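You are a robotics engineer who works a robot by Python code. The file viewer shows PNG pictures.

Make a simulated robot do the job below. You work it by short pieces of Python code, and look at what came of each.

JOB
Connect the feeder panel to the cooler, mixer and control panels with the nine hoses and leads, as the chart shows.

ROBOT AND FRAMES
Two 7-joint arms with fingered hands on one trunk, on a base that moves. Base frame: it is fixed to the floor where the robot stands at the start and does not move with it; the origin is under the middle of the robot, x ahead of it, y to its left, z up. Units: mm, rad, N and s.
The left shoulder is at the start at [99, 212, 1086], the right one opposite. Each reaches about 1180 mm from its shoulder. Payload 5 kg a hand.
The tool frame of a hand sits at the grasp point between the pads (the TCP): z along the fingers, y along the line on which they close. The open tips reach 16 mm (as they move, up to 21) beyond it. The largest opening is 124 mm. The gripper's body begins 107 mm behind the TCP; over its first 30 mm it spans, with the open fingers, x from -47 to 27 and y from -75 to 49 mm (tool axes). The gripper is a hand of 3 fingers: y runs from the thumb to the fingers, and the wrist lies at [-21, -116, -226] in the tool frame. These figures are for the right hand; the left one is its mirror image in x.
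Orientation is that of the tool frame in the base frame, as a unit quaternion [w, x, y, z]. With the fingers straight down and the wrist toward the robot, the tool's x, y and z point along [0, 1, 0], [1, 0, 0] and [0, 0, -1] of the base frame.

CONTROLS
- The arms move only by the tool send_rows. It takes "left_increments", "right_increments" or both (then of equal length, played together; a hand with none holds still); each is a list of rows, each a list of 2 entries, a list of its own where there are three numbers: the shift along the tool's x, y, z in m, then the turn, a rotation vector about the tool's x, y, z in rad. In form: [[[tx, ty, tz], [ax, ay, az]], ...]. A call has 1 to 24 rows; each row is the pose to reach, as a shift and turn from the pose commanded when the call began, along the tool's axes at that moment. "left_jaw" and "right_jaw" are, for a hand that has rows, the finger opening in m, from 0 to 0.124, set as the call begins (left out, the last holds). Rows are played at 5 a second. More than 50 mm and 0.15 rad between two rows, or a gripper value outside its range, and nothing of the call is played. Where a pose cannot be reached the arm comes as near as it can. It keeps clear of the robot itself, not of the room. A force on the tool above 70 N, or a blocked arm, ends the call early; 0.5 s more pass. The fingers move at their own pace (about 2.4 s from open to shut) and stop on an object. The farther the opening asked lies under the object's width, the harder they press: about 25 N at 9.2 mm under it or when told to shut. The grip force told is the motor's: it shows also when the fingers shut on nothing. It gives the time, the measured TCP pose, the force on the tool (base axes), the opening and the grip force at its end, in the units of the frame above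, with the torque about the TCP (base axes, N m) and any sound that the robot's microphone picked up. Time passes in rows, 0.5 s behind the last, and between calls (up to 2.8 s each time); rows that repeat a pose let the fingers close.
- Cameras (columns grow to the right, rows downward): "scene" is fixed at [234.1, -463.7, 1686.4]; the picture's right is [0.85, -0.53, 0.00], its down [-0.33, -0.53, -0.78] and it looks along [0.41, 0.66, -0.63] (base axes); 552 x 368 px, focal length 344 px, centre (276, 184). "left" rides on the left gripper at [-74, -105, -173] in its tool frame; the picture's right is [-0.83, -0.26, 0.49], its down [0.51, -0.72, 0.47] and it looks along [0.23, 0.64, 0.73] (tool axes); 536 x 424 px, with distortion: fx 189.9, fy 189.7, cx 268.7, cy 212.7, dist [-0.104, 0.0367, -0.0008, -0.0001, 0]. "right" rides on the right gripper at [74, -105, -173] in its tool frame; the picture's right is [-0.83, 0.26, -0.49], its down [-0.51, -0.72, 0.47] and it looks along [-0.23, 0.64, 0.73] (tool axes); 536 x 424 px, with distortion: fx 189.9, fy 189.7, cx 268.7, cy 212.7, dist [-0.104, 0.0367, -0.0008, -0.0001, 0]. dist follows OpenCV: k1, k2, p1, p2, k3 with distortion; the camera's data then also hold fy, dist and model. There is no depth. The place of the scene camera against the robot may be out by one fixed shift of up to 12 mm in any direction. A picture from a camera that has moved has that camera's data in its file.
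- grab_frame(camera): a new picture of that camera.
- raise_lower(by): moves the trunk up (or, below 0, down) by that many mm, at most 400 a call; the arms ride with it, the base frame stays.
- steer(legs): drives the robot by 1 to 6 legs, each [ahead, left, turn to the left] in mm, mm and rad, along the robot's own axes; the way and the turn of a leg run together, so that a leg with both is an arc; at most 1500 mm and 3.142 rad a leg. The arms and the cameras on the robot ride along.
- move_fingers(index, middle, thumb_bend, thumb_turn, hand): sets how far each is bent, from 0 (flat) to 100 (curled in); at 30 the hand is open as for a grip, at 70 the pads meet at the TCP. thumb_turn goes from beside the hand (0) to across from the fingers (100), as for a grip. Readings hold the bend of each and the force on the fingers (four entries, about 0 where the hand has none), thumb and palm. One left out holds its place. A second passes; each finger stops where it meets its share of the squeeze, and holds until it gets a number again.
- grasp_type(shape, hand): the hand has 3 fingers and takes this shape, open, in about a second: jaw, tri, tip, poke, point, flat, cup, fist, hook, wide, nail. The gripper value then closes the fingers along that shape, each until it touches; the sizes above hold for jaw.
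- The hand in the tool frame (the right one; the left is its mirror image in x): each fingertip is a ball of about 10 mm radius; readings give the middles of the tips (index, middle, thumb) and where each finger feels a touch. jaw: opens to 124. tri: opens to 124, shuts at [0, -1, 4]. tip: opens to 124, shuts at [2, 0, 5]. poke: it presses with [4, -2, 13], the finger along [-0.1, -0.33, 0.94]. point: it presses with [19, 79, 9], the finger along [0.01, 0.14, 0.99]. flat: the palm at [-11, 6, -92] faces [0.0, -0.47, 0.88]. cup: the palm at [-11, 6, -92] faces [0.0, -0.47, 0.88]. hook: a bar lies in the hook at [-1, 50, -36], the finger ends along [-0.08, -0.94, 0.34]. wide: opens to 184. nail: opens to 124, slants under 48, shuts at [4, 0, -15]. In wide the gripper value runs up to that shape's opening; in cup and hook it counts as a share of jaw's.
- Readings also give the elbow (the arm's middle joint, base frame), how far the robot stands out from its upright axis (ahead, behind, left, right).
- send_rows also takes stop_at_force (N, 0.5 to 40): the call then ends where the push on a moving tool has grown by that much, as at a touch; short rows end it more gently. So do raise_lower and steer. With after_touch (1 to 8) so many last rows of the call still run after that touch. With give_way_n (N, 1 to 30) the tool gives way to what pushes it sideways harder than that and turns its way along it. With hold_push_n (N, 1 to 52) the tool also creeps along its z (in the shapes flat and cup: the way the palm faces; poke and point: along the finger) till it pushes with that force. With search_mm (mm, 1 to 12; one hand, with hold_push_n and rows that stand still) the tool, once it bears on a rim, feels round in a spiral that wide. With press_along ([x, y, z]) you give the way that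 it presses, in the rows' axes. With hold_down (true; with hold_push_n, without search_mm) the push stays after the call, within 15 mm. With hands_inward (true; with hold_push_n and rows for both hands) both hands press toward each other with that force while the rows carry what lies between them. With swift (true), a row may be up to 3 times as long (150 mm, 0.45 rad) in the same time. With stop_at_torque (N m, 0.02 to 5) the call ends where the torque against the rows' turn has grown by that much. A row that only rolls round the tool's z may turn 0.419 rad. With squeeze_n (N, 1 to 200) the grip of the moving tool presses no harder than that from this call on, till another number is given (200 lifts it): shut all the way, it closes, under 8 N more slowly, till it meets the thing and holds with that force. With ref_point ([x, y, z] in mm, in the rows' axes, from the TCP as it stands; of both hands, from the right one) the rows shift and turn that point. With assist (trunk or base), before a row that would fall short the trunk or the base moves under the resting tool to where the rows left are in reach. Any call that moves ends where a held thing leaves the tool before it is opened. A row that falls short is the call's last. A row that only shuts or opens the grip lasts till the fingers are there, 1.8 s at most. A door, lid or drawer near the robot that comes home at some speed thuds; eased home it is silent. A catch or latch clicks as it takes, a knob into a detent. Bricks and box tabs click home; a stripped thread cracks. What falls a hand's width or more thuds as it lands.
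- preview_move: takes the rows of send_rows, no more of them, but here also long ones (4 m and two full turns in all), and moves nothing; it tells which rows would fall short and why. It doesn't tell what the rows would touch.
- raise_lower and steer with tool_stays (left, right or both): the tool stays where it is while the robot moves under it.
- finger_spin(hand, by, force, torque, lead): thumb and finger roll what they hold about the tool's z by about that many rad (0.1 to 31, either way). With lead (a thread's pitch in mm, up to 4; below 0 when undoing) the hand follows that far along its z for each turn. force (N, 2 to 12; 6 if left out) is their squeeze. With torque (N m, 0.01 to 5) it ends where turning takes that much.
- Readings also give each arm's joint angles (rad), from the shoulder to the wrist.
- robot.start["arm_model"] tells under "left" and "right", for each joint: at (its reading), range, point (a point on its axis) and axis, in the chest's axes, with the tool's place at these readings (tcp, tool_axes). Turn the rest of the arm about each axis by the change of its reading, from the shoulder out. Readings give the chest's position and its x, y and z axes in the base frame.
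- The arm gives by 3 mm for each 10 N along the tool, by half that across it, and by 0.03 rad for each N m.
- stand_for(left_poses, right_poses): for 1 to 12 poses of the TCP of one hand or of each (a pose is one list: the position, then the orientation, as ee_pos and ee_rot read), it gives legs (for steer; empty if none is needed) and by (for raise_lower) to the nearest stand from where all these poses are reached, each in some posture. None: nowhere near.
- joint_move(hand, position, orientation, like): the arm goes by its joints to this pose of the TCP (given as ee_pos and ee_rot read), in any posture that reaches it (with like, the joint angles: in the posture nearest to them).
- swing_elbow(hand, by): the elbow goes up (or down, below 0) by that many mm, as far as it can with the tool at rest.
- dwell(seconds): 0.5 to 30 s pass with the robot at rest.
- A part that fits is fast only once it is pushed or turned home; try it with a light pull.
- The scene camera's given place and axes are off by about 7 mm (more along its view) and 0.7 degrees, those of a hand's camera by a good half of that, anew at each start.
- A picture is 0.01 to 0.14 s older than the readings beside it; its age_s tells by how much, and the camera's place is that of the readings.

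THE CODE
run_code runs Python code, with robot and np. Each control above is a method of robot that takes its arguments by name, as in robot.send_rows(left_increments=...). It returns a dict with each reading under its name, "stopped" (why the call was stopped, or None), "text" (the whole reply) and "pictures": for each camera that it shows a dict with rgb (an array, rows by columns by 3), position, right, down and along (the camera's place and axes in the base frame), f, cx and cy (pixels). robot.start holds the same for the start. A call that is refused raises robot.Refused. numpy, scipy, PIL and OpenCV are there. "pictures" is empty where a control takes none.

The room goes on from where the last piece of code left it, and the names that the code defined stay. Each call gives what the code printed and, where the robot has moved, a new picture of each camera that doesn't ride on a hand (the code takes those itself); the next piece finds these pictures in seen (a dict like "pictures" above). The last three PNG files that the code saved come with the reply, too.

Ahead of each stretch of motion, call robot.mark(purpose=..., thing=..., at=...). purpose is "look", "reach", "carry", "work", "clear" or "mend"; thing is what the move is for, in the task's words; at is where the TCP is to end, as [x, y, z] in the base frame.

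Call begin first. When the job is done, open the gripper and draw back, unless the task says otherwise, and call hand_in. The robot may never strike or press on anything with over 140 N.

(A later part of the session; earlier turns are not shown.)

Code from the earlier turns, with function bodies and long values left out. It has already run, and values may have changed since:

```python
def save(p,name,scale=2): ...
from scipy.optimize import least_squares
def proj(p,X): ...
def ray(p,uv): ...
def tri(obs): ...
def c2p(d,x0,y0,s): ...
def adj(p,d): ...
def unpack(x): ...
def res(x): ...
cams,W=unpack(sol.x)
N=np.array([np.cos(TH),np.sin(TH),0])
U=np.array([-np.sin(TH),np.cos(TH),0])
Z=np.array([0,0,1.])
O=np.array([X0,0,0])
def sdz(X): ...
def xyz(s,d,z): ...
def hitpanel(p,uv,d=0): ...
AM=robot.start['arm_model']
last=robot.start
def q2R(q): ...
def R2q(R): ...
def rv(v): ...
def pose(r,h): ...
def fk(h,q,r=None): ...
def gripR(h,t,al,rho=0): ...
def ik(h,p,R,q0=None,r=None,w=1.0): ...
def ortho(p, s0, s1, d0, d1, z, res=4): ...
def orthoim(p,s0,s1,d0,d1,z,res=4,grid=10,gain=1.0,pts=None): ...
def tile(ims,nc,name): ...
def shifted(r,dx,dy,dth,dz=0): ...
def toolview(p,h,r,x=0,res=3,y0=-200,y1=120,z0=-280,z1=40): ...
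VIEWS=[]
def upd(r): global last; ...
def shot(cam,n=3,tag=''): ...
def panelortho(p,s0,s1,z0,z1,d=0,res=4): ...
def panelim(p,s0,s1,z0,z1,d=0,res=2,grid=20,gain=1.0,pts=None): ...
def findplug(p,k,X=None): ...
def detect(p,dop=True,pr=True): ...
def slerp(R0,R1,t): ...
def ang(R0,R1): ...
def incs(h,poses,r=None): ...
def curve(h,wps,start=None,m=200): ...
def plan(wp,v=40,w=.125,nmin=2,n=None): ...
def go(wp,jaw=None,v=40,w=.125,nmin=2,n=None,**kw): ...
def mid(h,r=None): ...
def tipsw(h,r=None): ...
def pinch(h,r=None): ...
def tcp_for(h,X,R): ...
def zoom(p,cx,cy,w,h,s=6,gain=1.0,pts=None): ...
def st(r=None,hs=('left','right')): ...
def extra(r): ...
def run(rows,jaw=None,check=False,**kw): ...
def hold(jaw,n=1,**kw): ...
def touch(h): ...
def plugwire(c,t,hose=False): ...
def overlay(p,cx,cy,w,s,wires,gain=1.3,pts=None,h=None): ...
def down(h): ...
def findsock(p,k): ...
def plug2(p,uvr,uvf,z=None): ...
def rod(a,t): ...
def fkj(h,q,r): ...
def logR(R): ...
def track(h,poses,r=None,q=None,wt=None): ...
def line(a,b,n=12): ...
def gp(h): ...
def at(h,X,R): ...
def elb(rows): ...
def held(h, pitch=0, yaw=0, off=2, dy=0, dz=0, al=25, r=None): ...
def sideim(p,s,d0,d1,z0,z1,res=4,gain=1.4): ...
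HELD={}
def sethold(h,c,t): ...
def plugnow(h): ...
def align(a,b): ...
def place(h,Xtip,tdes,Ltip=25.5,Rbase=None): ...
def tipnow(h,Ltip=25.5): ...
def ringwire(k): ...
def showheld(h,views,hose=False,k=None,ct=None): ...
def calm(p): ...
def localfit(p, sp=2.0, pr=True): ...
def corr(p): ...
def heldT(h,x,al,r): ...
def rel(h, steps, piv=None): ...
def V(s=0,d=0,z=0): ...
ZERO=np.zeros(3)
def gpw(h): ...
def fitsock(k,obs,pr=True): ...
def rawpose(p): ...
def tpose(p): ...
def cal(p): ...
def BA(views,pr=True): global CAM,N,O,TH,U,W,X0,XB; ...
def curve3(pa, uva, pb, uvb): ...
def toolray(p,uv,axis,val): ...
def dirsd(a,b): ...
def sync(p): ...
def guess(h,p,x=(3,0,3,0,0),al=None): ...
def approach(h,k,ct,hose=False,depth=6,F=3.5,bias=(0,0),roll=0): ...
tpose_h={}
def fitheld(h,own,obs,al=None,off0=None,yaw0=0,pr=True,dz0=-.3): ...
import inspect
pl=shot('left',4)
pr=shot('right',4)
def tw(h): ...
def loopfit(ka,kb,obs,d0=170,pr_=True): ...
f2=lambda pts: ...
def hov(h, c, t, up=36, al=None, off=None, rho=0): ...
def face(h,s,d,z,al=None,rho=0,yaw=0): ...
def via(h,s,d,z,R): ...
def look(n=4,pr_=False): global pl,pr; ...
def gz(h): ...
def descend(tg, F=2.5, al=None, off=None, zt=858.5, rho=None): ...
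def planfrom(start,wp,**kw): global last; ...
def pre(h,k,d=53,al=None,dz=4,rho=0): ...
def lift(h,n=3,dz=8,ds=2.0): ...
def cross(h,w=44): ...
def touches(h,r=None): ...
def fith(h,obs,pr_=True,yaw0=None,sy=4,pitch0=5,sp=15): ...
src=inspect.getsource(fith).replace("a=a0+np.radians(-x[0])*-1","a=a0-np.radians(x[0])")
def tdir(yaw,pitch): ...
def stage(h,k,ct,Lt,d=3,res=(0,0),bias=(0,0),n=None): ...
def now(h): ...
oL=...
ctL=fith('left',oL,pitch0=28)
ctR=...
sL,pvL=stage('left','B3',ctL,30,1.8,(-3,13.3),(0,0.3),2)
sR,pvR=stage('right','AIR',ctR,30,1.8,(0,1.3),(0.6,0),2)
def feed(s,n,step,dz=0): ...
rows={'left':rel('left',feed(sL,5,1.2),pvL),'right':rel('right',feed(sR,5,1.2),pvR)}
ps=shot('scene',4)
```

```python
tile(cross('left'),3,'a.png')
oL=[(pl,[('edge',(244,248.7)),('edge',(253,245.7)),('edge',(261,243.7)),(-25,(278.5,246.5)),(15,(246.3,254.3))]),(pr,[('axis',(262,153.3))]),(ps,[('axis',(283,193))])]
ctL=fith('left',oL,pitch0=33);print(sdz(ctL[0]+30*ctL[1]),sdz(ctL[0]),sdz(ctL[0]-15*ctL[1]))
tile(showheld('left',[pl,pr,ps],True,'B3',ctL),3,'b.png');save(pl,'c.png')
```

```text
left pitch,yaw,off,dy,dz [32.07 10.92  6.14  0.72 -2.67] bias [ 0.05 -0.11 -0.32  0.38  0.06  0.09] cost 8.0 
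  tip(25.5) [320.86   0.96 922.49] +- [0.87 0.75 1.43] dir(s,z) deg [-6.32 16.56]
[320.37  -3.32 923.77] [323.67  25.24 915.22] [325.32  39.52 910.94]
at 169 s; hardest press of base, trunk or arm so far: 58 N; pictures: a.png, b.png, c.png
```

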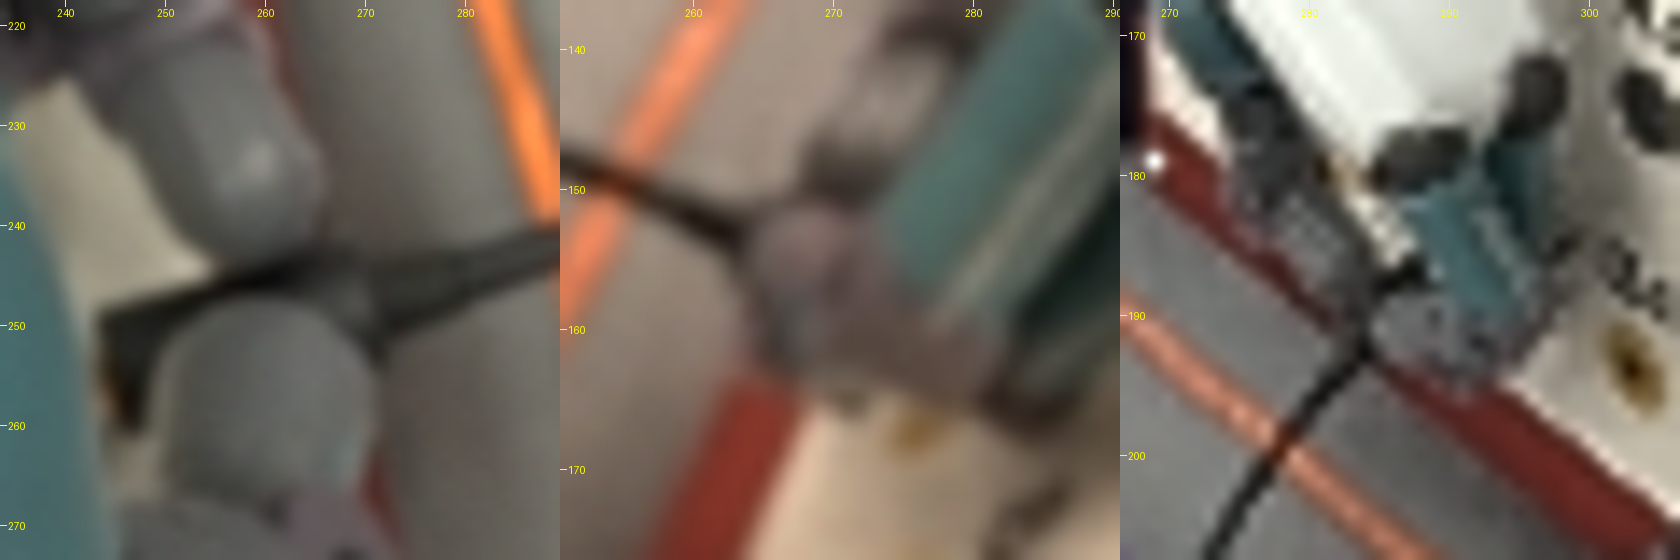

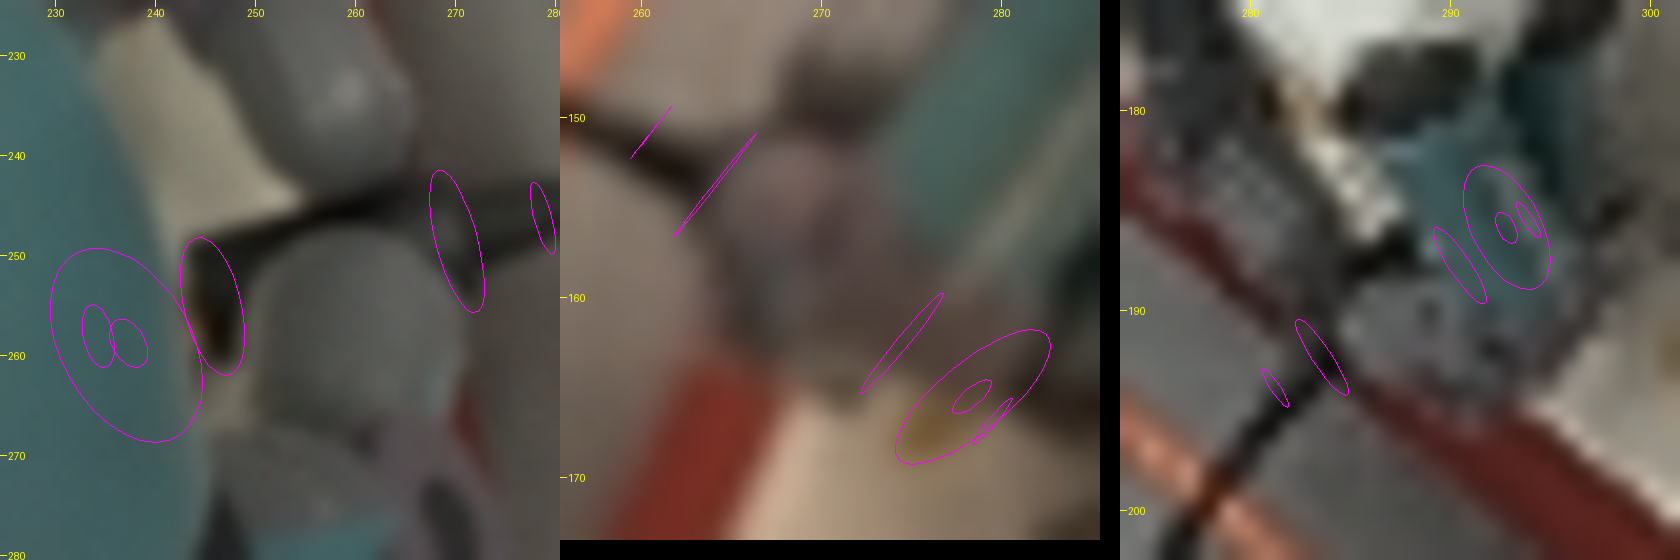

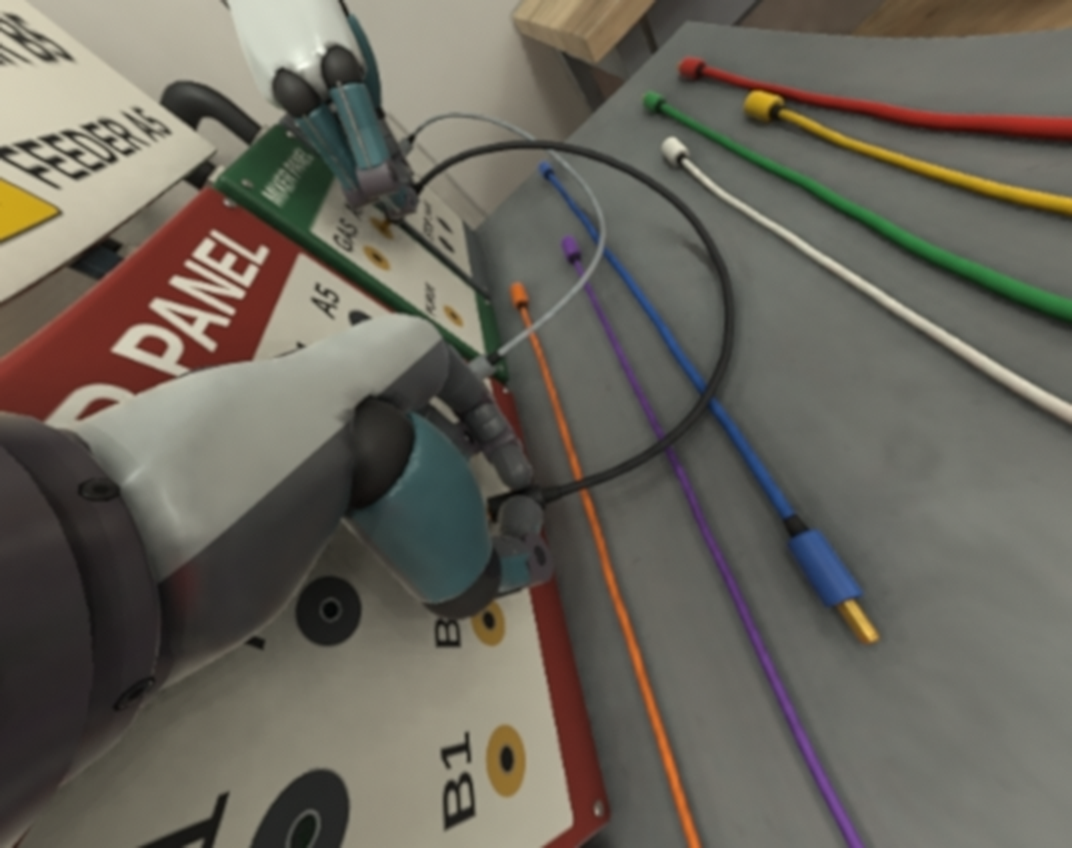

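```python
h='right'
robot.mark(purpose='work',thing='black hose plug into AIR',at=list((pose(last,h)[0]+10*N).round(1)))
r=run({h:rel(h,[(N*1.7*i+V(-0.05*i,0,0),ZERO) for i in range(1,8)])},stop_at_force=3.5);st();touch('left');touch('right')
look();ps=shot('scene',4);localfit(ps,pr=False)
tile(showheld('left',[pl,pr,ps],True,'B3',now('left'))+showheld('right',[pr,pl],True,'AIR',now('right')),3,'b.png')
for h in ('left','right'): c,t=now(h);print(h,'tip if unslipped',sdz(c+30*t))
```

```text
>> stopped in row 3 (right hand): the force on the tool changed by as much as was asked; the commanded pose now lies on the row's line, as far along as the tool got
t 169.9 stopped: stopped in row 3 (right hand): the force on the tool changed by as much as was asked; the commanded pose now lies on the row's line, as far along as the tool got
left pinch [325.4  34.7 926. ] F(s,d,z) [0.8 2.9 0.5] gap 5.4 grip 9.4 tips [-5.7, 12.3, -13.8] [-3.3, -16.8, -16.3] ff [7.6, 0.1, 0.0, 0.0, 7.6, 0.0] elbow [ 609.  460. 1097.] q [1.71, 0.447, -1.065, 1.028, 1.623, -1.244, -1.127]
right pinch [  64.9   35.8 1008.2] F(s,d,z) [ 0.8 -0.4 -1.7] gap 6.7 grip 10.9 tips [6.1, 12.8, -14.7] [2.0, -17.3, -16.1] ff [9.7, 0.0, 0.1, 0.0, 9.0, 0.0] elbow [-255.  478. 1253.] q [2.117, 0.653, -1.726, 1.229, 2.112, -0.878, -1.278]
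['left_touch: [[0.6, 4.6, -5.8], -, [1.5, -10.4, -5.8]]']
['right_touch: [[2.3, 6.4, -8.7], -, [1.7, -8.8, -8.4]]']
left 3 sockets; pinch pic [324.5  34.9 926. ] read [325.4  34.7 926. ]
right 2 sockets; pinch pic [  65.3   35.6 1007.5] read [  64.9   35.8 1008.2]
left tip if unslipped [320.26  -3.07 924.37]
right tip if unslipped [  65.42   -3.92 1003.11]
at 170 s; hardest press of base, trunk or arm so far: 58 N; pictures: scene, b.png
```

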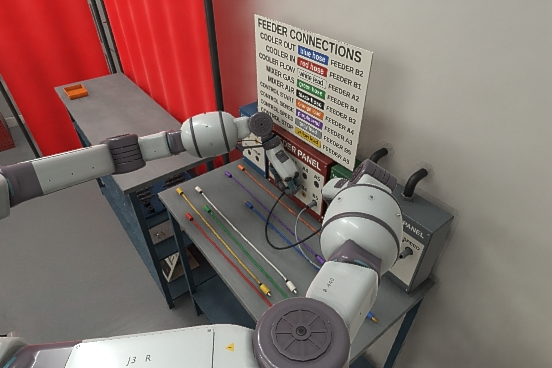

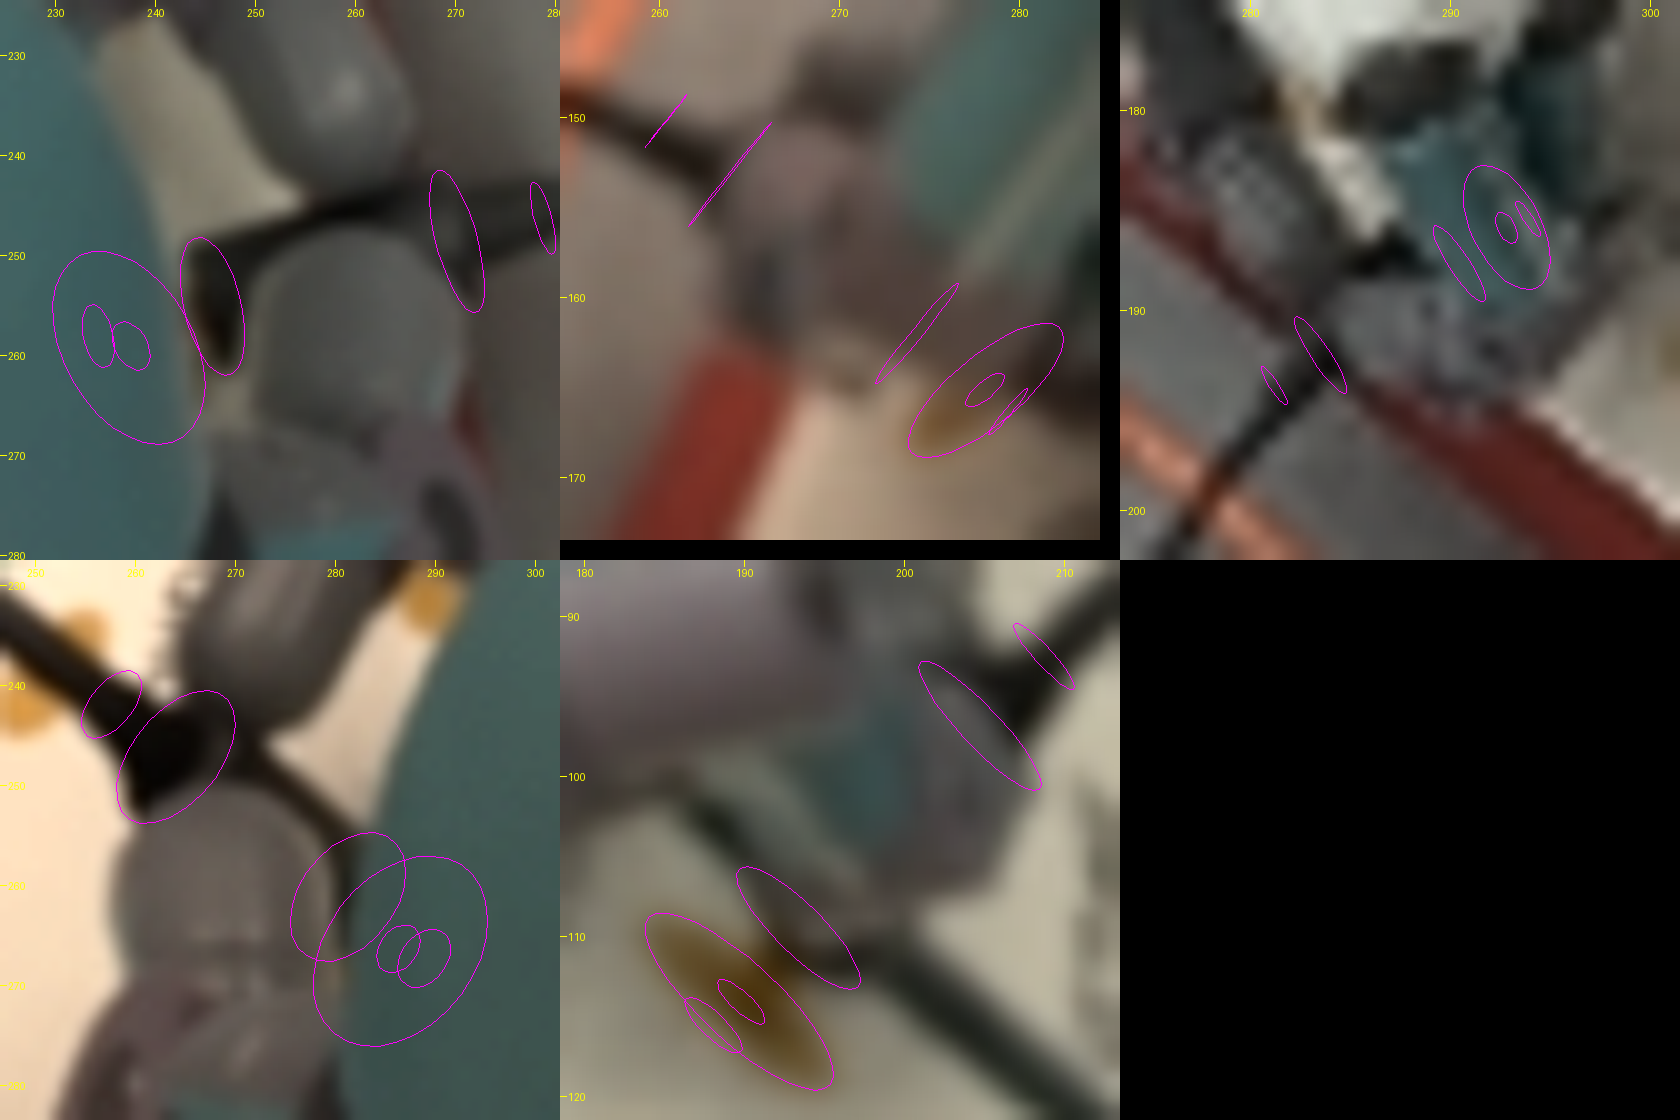

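```python
h='right'
robot.mark(purpose='work',thing='black hose plug into AIR',at=list((pose(last,h)[0]+9*N).round(1)))
r=run({h:rel(h,[(N*1.4*i+V(0,0,-0.8),ZERO) for i in range(1,8)])},stop_at_force=6.5);st();touch('left');touch('right');print(r['right_wrist_torque'])
look();ps=shot('scene',4);localfit(ps,pr=False)
tile(showheld('left',[pl,pr,ps],True,'B3',now('left'))+showheld('right',[pr,pl],True,'AIR',now('right')),3,'b.png')
for h in ('left','right'): c,t=now(h);print(h,'tip if unslipped',sdz(c+30*t))
```

```text
>> stopped in row 6 (right hand): the force on the tool changed by as much as was asked; the commanded pose now lies on the row's line, as far along as the tool got
t 171.5 stopped: stopped in row 6 (right hand): the force on the tool changed by as much as was asked; the commanded pose now lies on the row's line, as far along as the tool got
left pinch [325.8  34.7 925.8] F(s,d,z) [0.4 2.  0.2] gap 5.4 grip 9.7 tips [-5.6, 10.6, -13.3] [-3.3, -16.8, -16.3] ff [9.2, 0.0, 0.0, 0.0, 9.2, 0.0] elbow [ 609.  460. 1097.] q [1.71, 0.447, -1.065, 1.026, 1.623, -1.244, -1.127]
right pinch [  64.7   31.5 1008.1] F(s,d,z) [-0.9 -1.2  1.1] gap 6.1 grip 15.3 tips [6.1, 12.8, -14.7] [2.0, -17.3, -16.1] ff [11.5, 0.0, 0.0, 0.0, 12.8, 0.0] elbow [-252.  477. 1248.] q [2.11, 0.646, -1.717, 1.213, 2.11, -0.883, -1.283]
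['left_touch: [[0.3, 5.6, -5.7], -, [2.3, -9.1, -5.5]]']
['right_touch: [[1.3, 5.8, -5.9], -, [-1.0, -9.1, -6.5]]']
[0.0, 0.0, -0.05]
left 3 sockets; pinch pic [324.9  35.  925.9] read [325.8  34.7 925.8]
right 2 sockets; pinch pic [  65.    31.4 1006.6] read [  64.7   31.5 1008.1]
left tip if unslipped [319.81  -2.99 924.48]
right tip if unslipped [  65.15   -8.14 1002.21]
at 172 s; hardest press of base, trunk or arm so far: 58 N; pictures: scene, b.png
```

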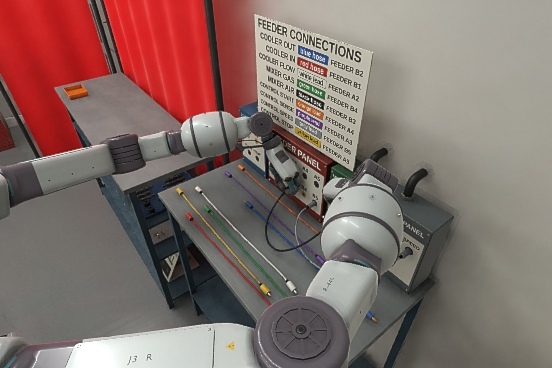

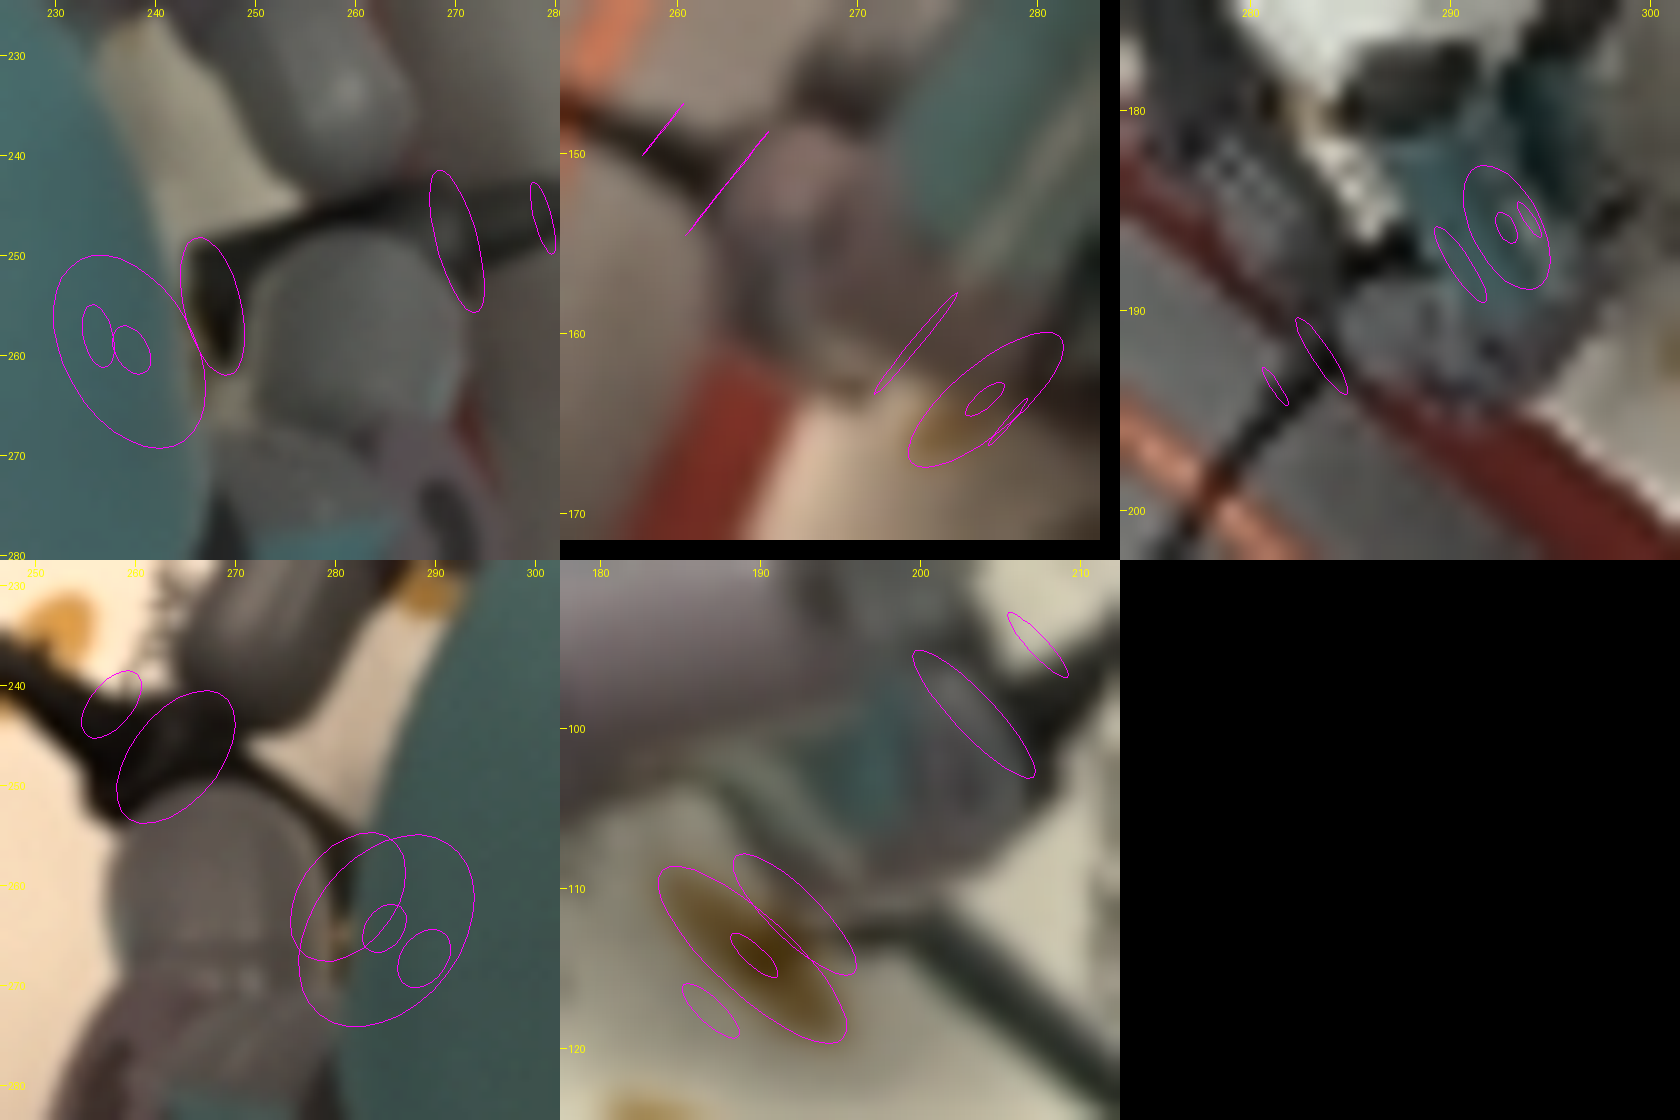

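```python
def best(k,cam=None,n=3):
    o=[]
    for p in VIEWS:
        if p['cam']=='scene' or k not in p.get('socks',{}): continue
        v=W[k]-p['position'];o.append((np.linalg.norm(v),np.degrees(np.arccos(v@N/np.linalg.norm(v))),p))
    o.sort(key=lambda a:a[0]);return o[:n]
ims=[]
for k in ('B1','B2','B3','B4','A2','A3','GAS','AIR'):
    for dist,ang,p in best(k,n=1):
        s,_,z=sdz(W[k]);ims.append(panelim(p,s-16,s+16,z-16,z+16,0,res=12,grid=4,gain=1.4));print(k,round(dist),round(ang))
tile(ims,4,'a.png')
tile([zoom(pl,425,305,50,50,12,1.3),zoom(pl,252,380,50,50,12,1.3)],2,'b.png')
print(AM['right']['range'])
```

```text
B1 201 48
B2 187 16
B3 190 28
B4 261 29
A2 179 7
A3 232 11
GAS 257 35
AIR 189 20
[[-1.15192, 2.96706], [-0.40143, 2.56563], [-2.56563, 2.56563], [0.03491, 2.51327], [-2.86234, 2.86234], [-2.00713, 2.00713], [-3.00197, 3.00197]]
at 172 s; hardest press of base, trunk or arm so far: 58 N; pictures: a.png, b.png
```

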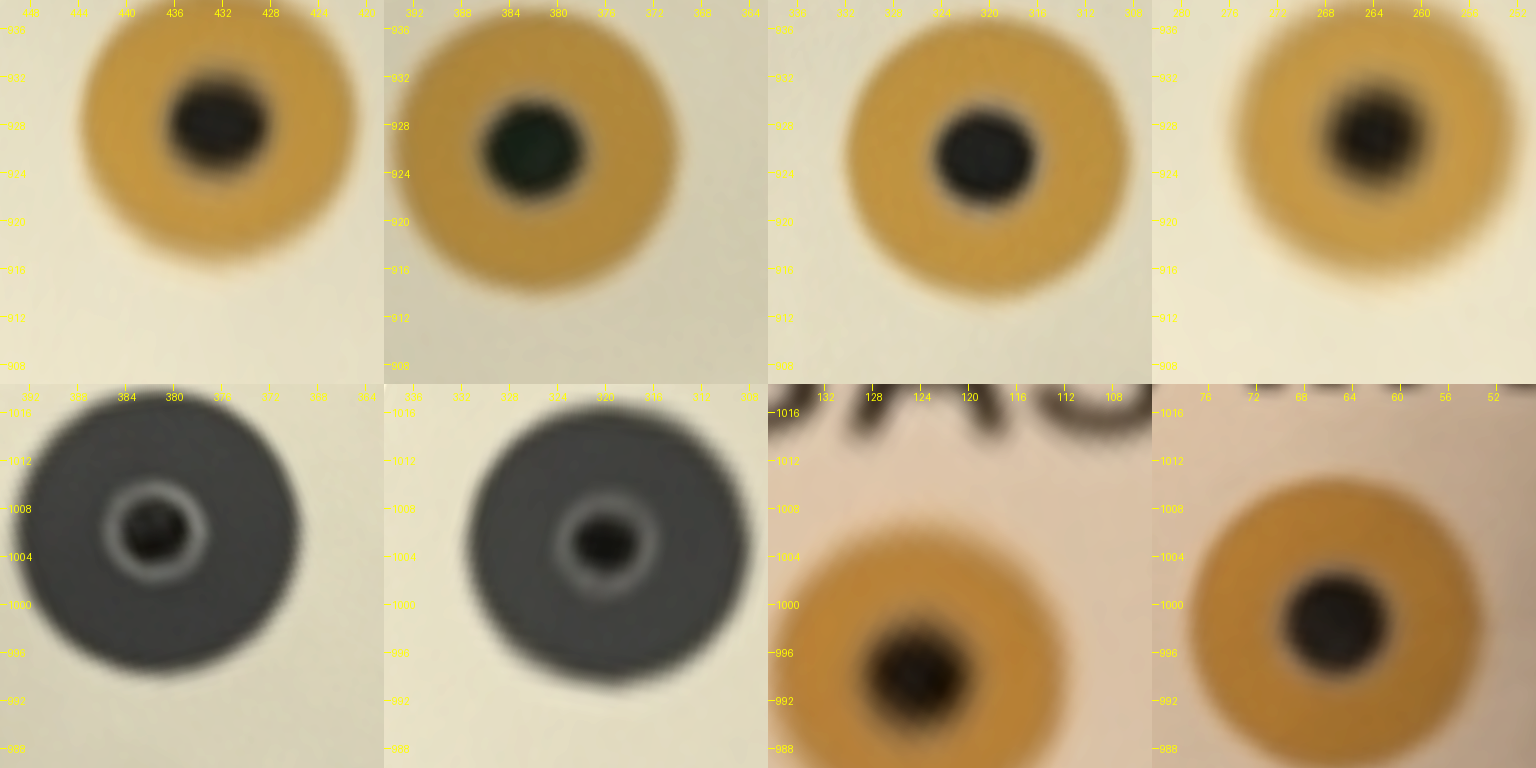

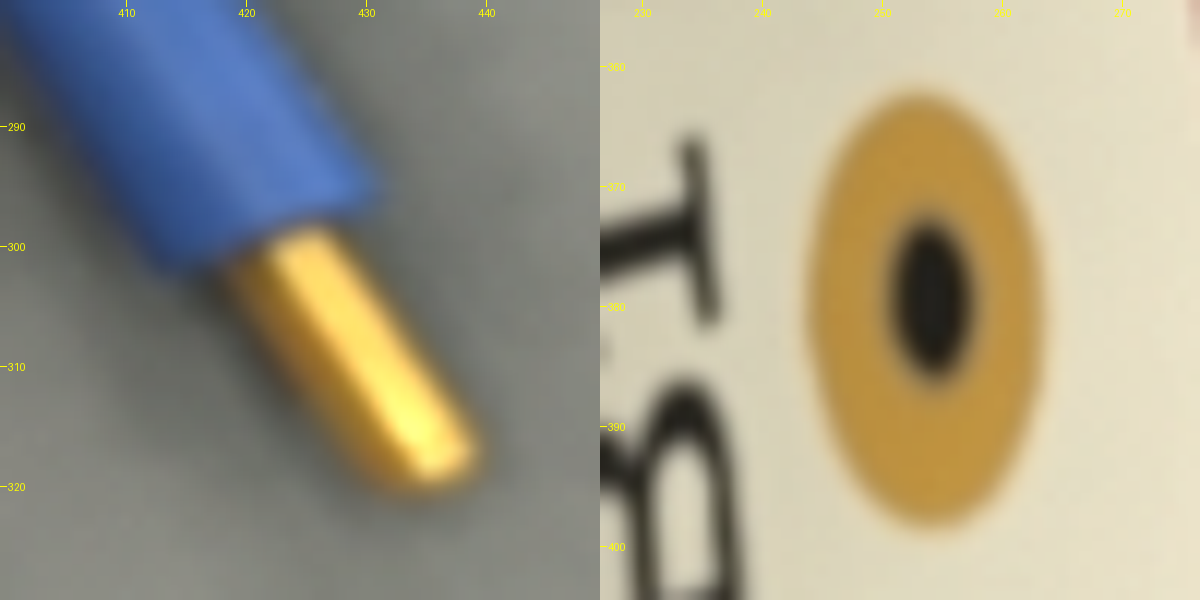

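```python
h='right'
ct0=fith('right',[(pr,[('edge',(272,246.3)),('edge',(281.5,252.8)),(-25,(252,242.5))]),(pl,[(-21,(209.3,99.5))])],pitch0=12);print(sdz(ct0[0]+30*ct0[1]))
robot.mark(purpose='mend',thing='black hose plug: grip at AIR',at=list(pose(last,h)[0].round(1)))
r=hold({h:0},n=3,squeeze_n=6);st();touch('left');touch('right')
look()
tile(cross('right')[:2]+showheld('right',[pr,pl],True,'AIR',now('right')),2,'b.png')
```

```text
right pitch,yaw,off,dy,dz [14.99  1.36  6.65  0.08 -1.18] bias [-0.03 -0.03 -0.01  0.04] cost 0.5 
  tip(25.5) [  65.34   -2.03 1003.67] +- [1.38 0.65 2.16] dir(s,z) deg [-0.33 11.64]
[  65.31   -6.44 1004.57]
t 172.7 stopped: None
left pinch [325.5  34.1 925.6] F(s,d,z) [ 0.2  2.8 -0.7] gap 4.3 grip 14.6 tips [-5.6, 10.6, -13.3] [-2.0, -15.8, -16.1] ff [14.1, 0.0, 0.0, 0.1, 14.4, 0.0] elbow [ 609.  460. 1097.] q [1.712, 0.447, -1.066, 1.026, 1.623, -1.246, -1.127]
right pinch [  64.1   32.2 1008. ] F(s,d,z) [-0.1  1.1 -0.5] gap 7.1 grip 2.8 tips [6.8, 11.3, -14.4] [2.0, -17.3, -16.1] ff [3.5, 0.0, 0.0, 0.0, 4.0, 0.0] elbow [-252.  477. 1248.] q [2.11, 0.646, -1.717, 1.213, 2.11, -0.885, -1.283]
['left_touch: [[0.2, 5.2, -5.6], -, [0.5, -9.6, -5.4]]']
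['right_touch: [[2.1, 4.9, -6.8], -, [-1.1, -9.2, -6.1]]']
left 3 sockets; pinch pic [324.7  34.4 925.7] read [325.5  34.1 925.6]
right 2 sockets; pinch pic [  64.4   32.2 1006.6] read [  64.1   32.2 1008. ]
at 173 s; hardest press of base, trunk or arm so far: 58 N; pictures: scene, b.png
```

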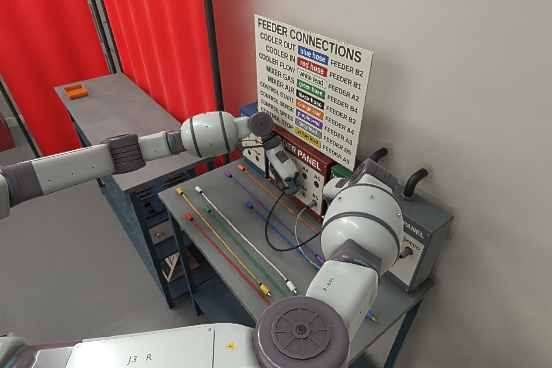

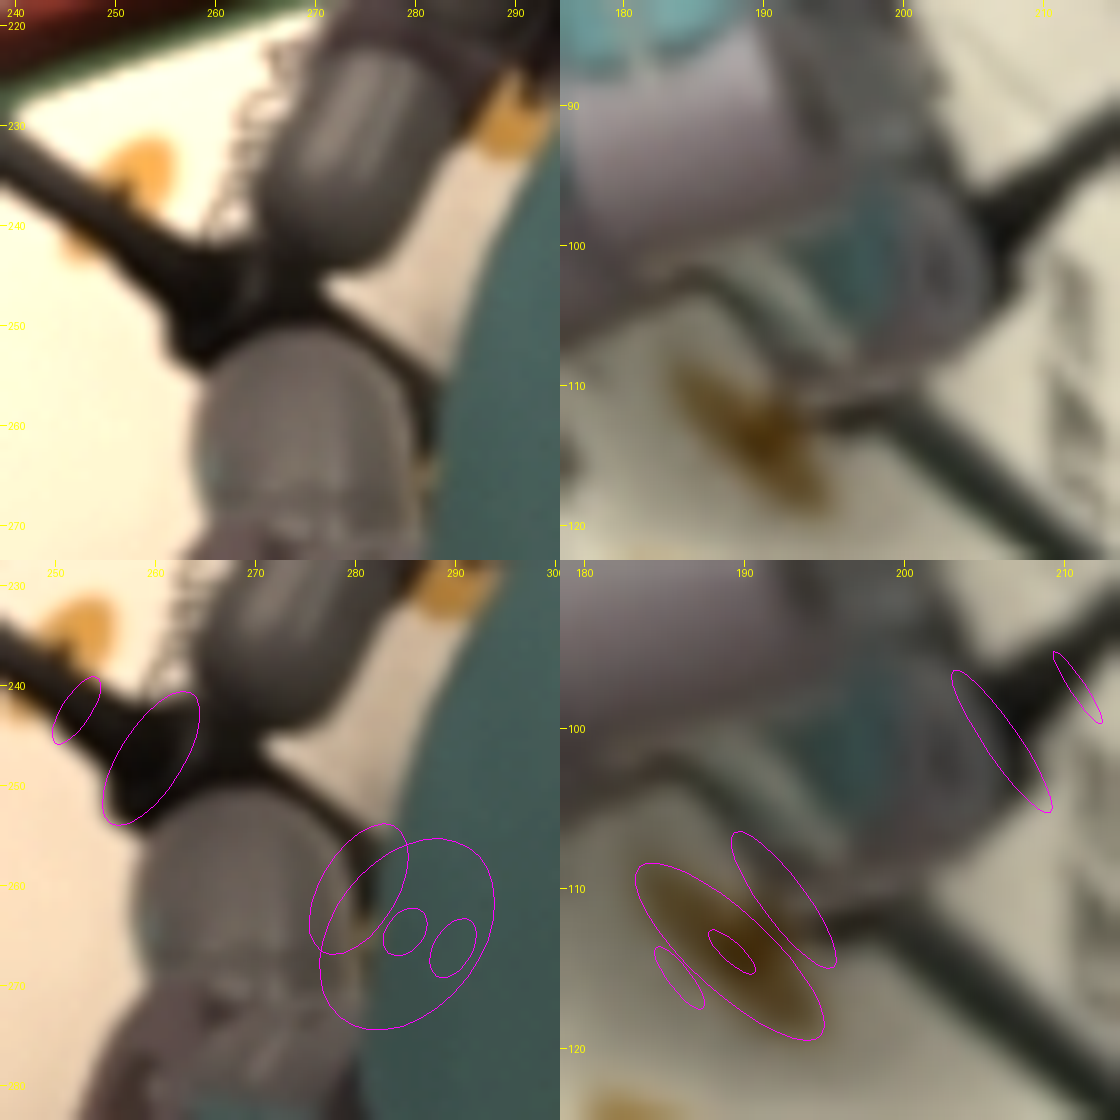

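```python
h='right'
robot.mark(purpose='work',thing='black hose plug into AIR',at=list((pose(last,h)[0]+V(0,-1,4)).round(1)))
steps=[(V(0,-1.2,2.2)*f,U*np.radians(6)*f) for f in (0,.15,.45,.8,1)]
r=run({h:rel(h,steps,W['AIR']+2*N)},jaw={h:0},squeeze_n=14);st();touch('left');touch('right');print(r['right_wrist_torque'])
look()
tile(cross('right')[:2]+showheld('right',[pr,pl],True,'AIR',now('right')),2,'b.png')
```

```text
t 174.2 stopped: None
left pinch [325.4  34.1 925.7] F(s,d,z) [ 0.1  2.  -0.6] gap 4.2 grip 14.9 tips [-5.6, 10.6, -13.3] [-2.0, -15.8, -16.1] ff [14.1, 0.0, 0.1, 0.2, 14.3, 0.0] elbow [ 609.  460. 1097.] q [1.71, 0.447, -1.066, 1.026, 1.623, -1.246, -1.127]
right pinch [  63.6   31.  1012. ] F(s,d,z) [ 0.3  3.8 -1.2] gap 5.6 grip 13.5 tips [6.8, 11.3, -14.4] [2.0, -17.3, -16.1] ff [12.3, 0.0, 0.0, 0.0, 12.3, 0.0] elbow [-234.  467. 1250.] q [2.107, 0.599, -1.698, 1.112, 2.162, -1.005, -1.285]
['left_touch: [[-0.1, 5.5, -6.1], -, [0.6, -10.5, -6.4]]']
['right_touch: [[-0.3, 5.3, -6.3], -, [-0.2, -9.0, -6.9]]']
[0.02, 0.03, -0.02]
left 4 sockets; pinch pic [324.6  34.1 925.5] read [325.4  34.1 925.7]
right 2 sockets; pinch pic [  63.8   31.1 1011.8] read [  63.6   31.  1012. ]
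at 174 s; hardest press of base, trunk or arm so far: 58 N; pictures: scene, b.png
```

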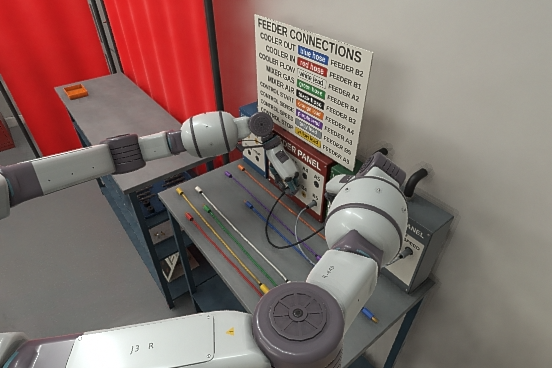

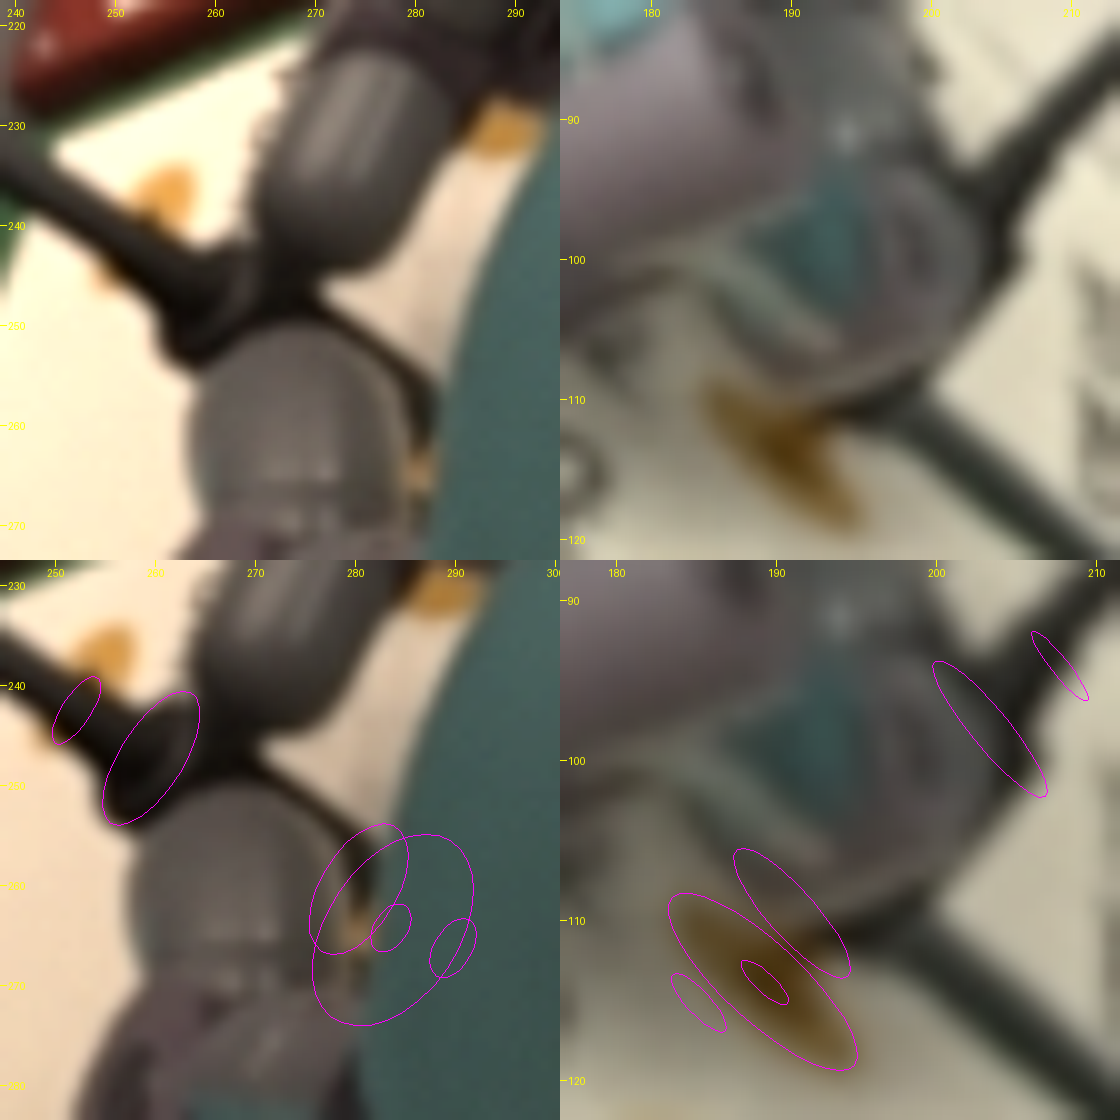

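```python
h='right'
ct0=fith('right',[(pr,[('edge',(272,246.7)),('edge',(281.5,253.5)),(-25,(251.3,242.3))]),(pl,[(-21,(206,96.0))])],pitch0=12);print(sdz(ct0[0]+30*ct0[1]))
robot.mark(purpose='work',thing='black hose plug into AIR',at=list((pose(last,h)[0]+V(0,-6,0)).round(1)))
steps=[(V(0.3,-1.2*i,0.1*i),ZERO) for i in range(1,7)]
r=run({h:rel(h,steps)},jaw={h:0},squeeze_n=22);st();touch('left');touch('right');print(r['right_wrist_torque'])
look()
tile(cross('right')[:2]+showheld('right',[pr,pl],True,'AIR',now('right')),2,'b.png')
c,t=now(h);print(h,'tip if unslipped',sdz(c+30*t))
```

```text
right pitch,yaw,off,dy,dz [15.74  0.14  6.43 -0.06 -1.73] bias [-0.13 -0.01 -0.19  0.13] cost 1.3 
  tip(25.5) [  63.99   -1.7  1005.84] +- [1.35 0.6  2.08] dir(s,z) deg [-1.5   6.52]
[  63.87   -6.17 1006.35]
t 175.9 stopped: None
left pinch [325.9  34.8 925.7] F(s,d,z) [-0.5  0.9 -0.7] gap 4.1 grip 12.5 tips [-5.6, 10.6, -13.3] [-3.1, -17.5, -15.7] ff [9.4, 0.0, 0.0, 0.0, 9.6, 0.0] elbow [ 608.  457. 1099.] q [1.712, 0.445, -1.065, 1.025, 1.623, -1.246, -1.129]
right pinch [  63.7   27.9 1011.3] F(s,d,z) [-3.4  6.  -0.5] gap 4.5 grip 21.9 tips [9.3, 10.4, -13.8] [3.3, -15.9, -15.9] ff [17.4, 0.3, 0.0, 0.0, 19.9, 0.0] elbow [-227.  463. 1250.] q [2.103, 0.586, -1.691, 1.086, 2.162, -1.014, -1.293]
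['left_touch: [[-0.8, 5.0, -5.6], -, [-0.8, -10.0, -4.8]]']
['right_touch: [[5.0, 5.7, -6.2], -, [-0.9, -8.7, -5.0]]']
[0.01, -0.01, -0.07]
left 4 sockets; pinch pic [325.   34.9 925.6] read [325.9  34.8 925.7]
right 2 sockets; pinch pic [  63.7   27.4 1011.5] read [  63.7   27.9 1011.3]
right tip if unslipped [  63.35  -11.61 1006.97]
at 176 s; hardest press of base, trunk or arm so far: 58 N; pictures: scene, b.png
```

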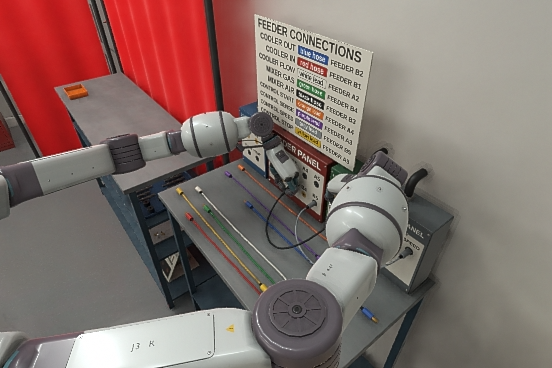

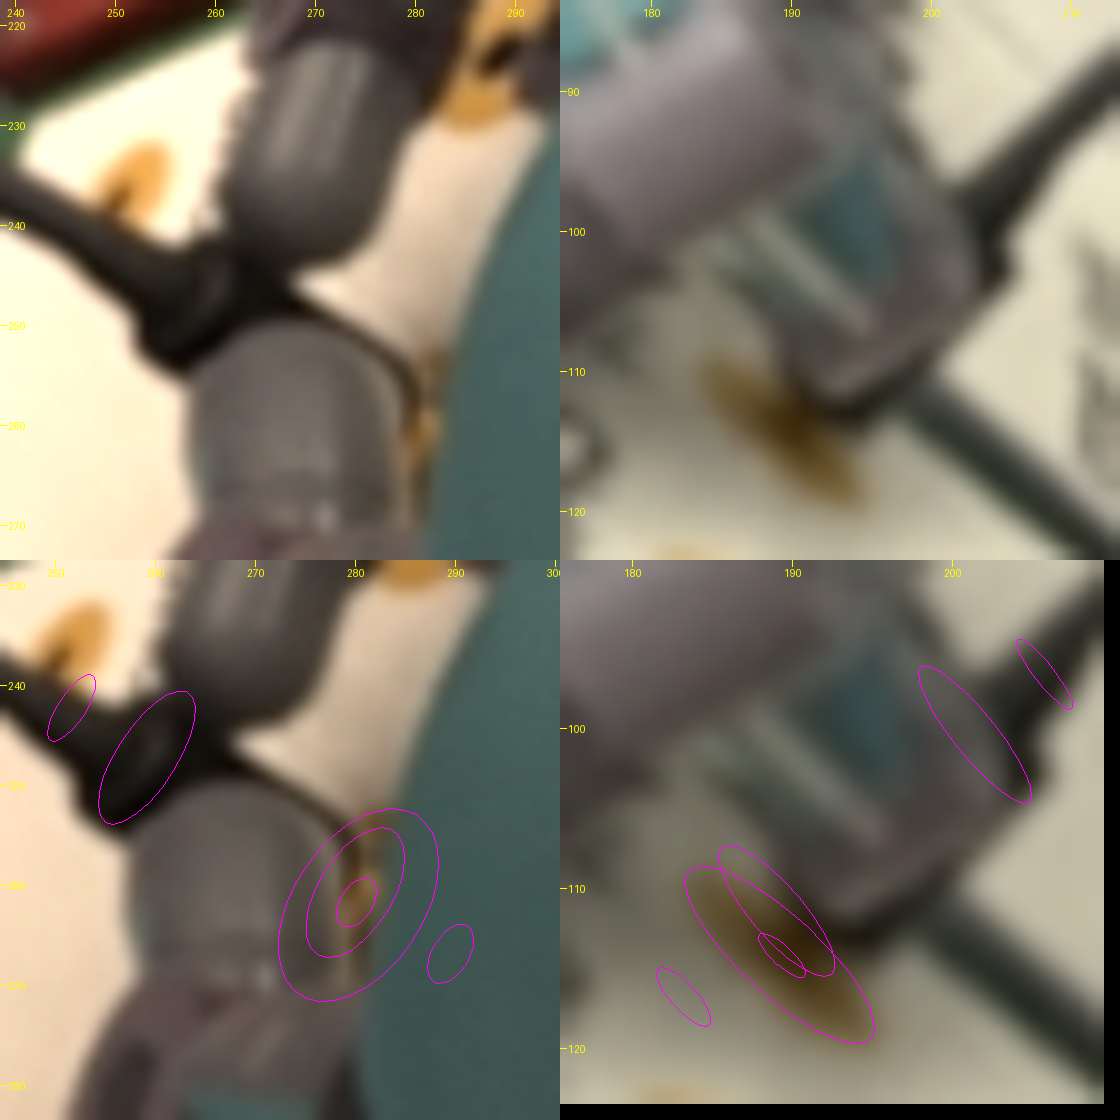

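```python
def fits(k,obs,pr_=True):
    def mk(x):
        t=tdir(x[1],x[2]);return W[k]-(15+x[0])*t,t
    def f(x):
        c,t=mk(x);res=[x[0]/20,x[1]/12,x[2]/12]
        for i,(p,pts) in enumerate(obs):
            b=x[3+2*i:5+2*i];q=cal(p)
            for a,uv in pts:
                if a in('edge','axis'):
                    d=ray(q,np.array(uv)-b);n=np.cross(d,t);n/=np.linalg.norm(n);e=(c-q['position'])@n
                    res.append((abs(e)-7.8)/.4 if a=='edge' else e/(.45*np.linalg.norm(c-q['position'])/p['f']))
                else: res+=list((proj(q,c+a*t)[0]+b-uv)/.45)
            res+=list(b/.5)
        return np.array(res)
    s=least_squares(f,np.zeros(3+2*len(obs)));print('gap,yaw,pitch',s.x[:3],'bias',s.x[3:],'cost %.1f'%s.cost,'sd',np.sqrt(np.diag(np.linalg.inv(s.jac.T@s.jac)))[:3]);return mk(s.x)
ct=fits('AIR',[(pr,[('edge',(269,246.3)),('edge',(277.5,251.7)),(-25,(248.7,243.3)),(-15,(256.5,248.3))]),(pl,[(-21,(205,98))])])
tile(showheld('right',[pr,pl],True,'AIR',ct),2,'b.png');print(sdz(ct[0]-15*ct[1]),tw('right'))
```

```text
gap,yaw,pitch [4.66 2.67 4.08] bias [ 0.01 -0.29 -0.27  0.08] cost 1.8 sd [0.66 0.96 1.17]
[ 63.08  34.54 999.88] [[  71.98   24.19 1003.31]
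 [  57.4    18.64 1003.67]]
at 176 s; hardest press of base, trunk or arm so far: 58 N; pictures: b.png
```

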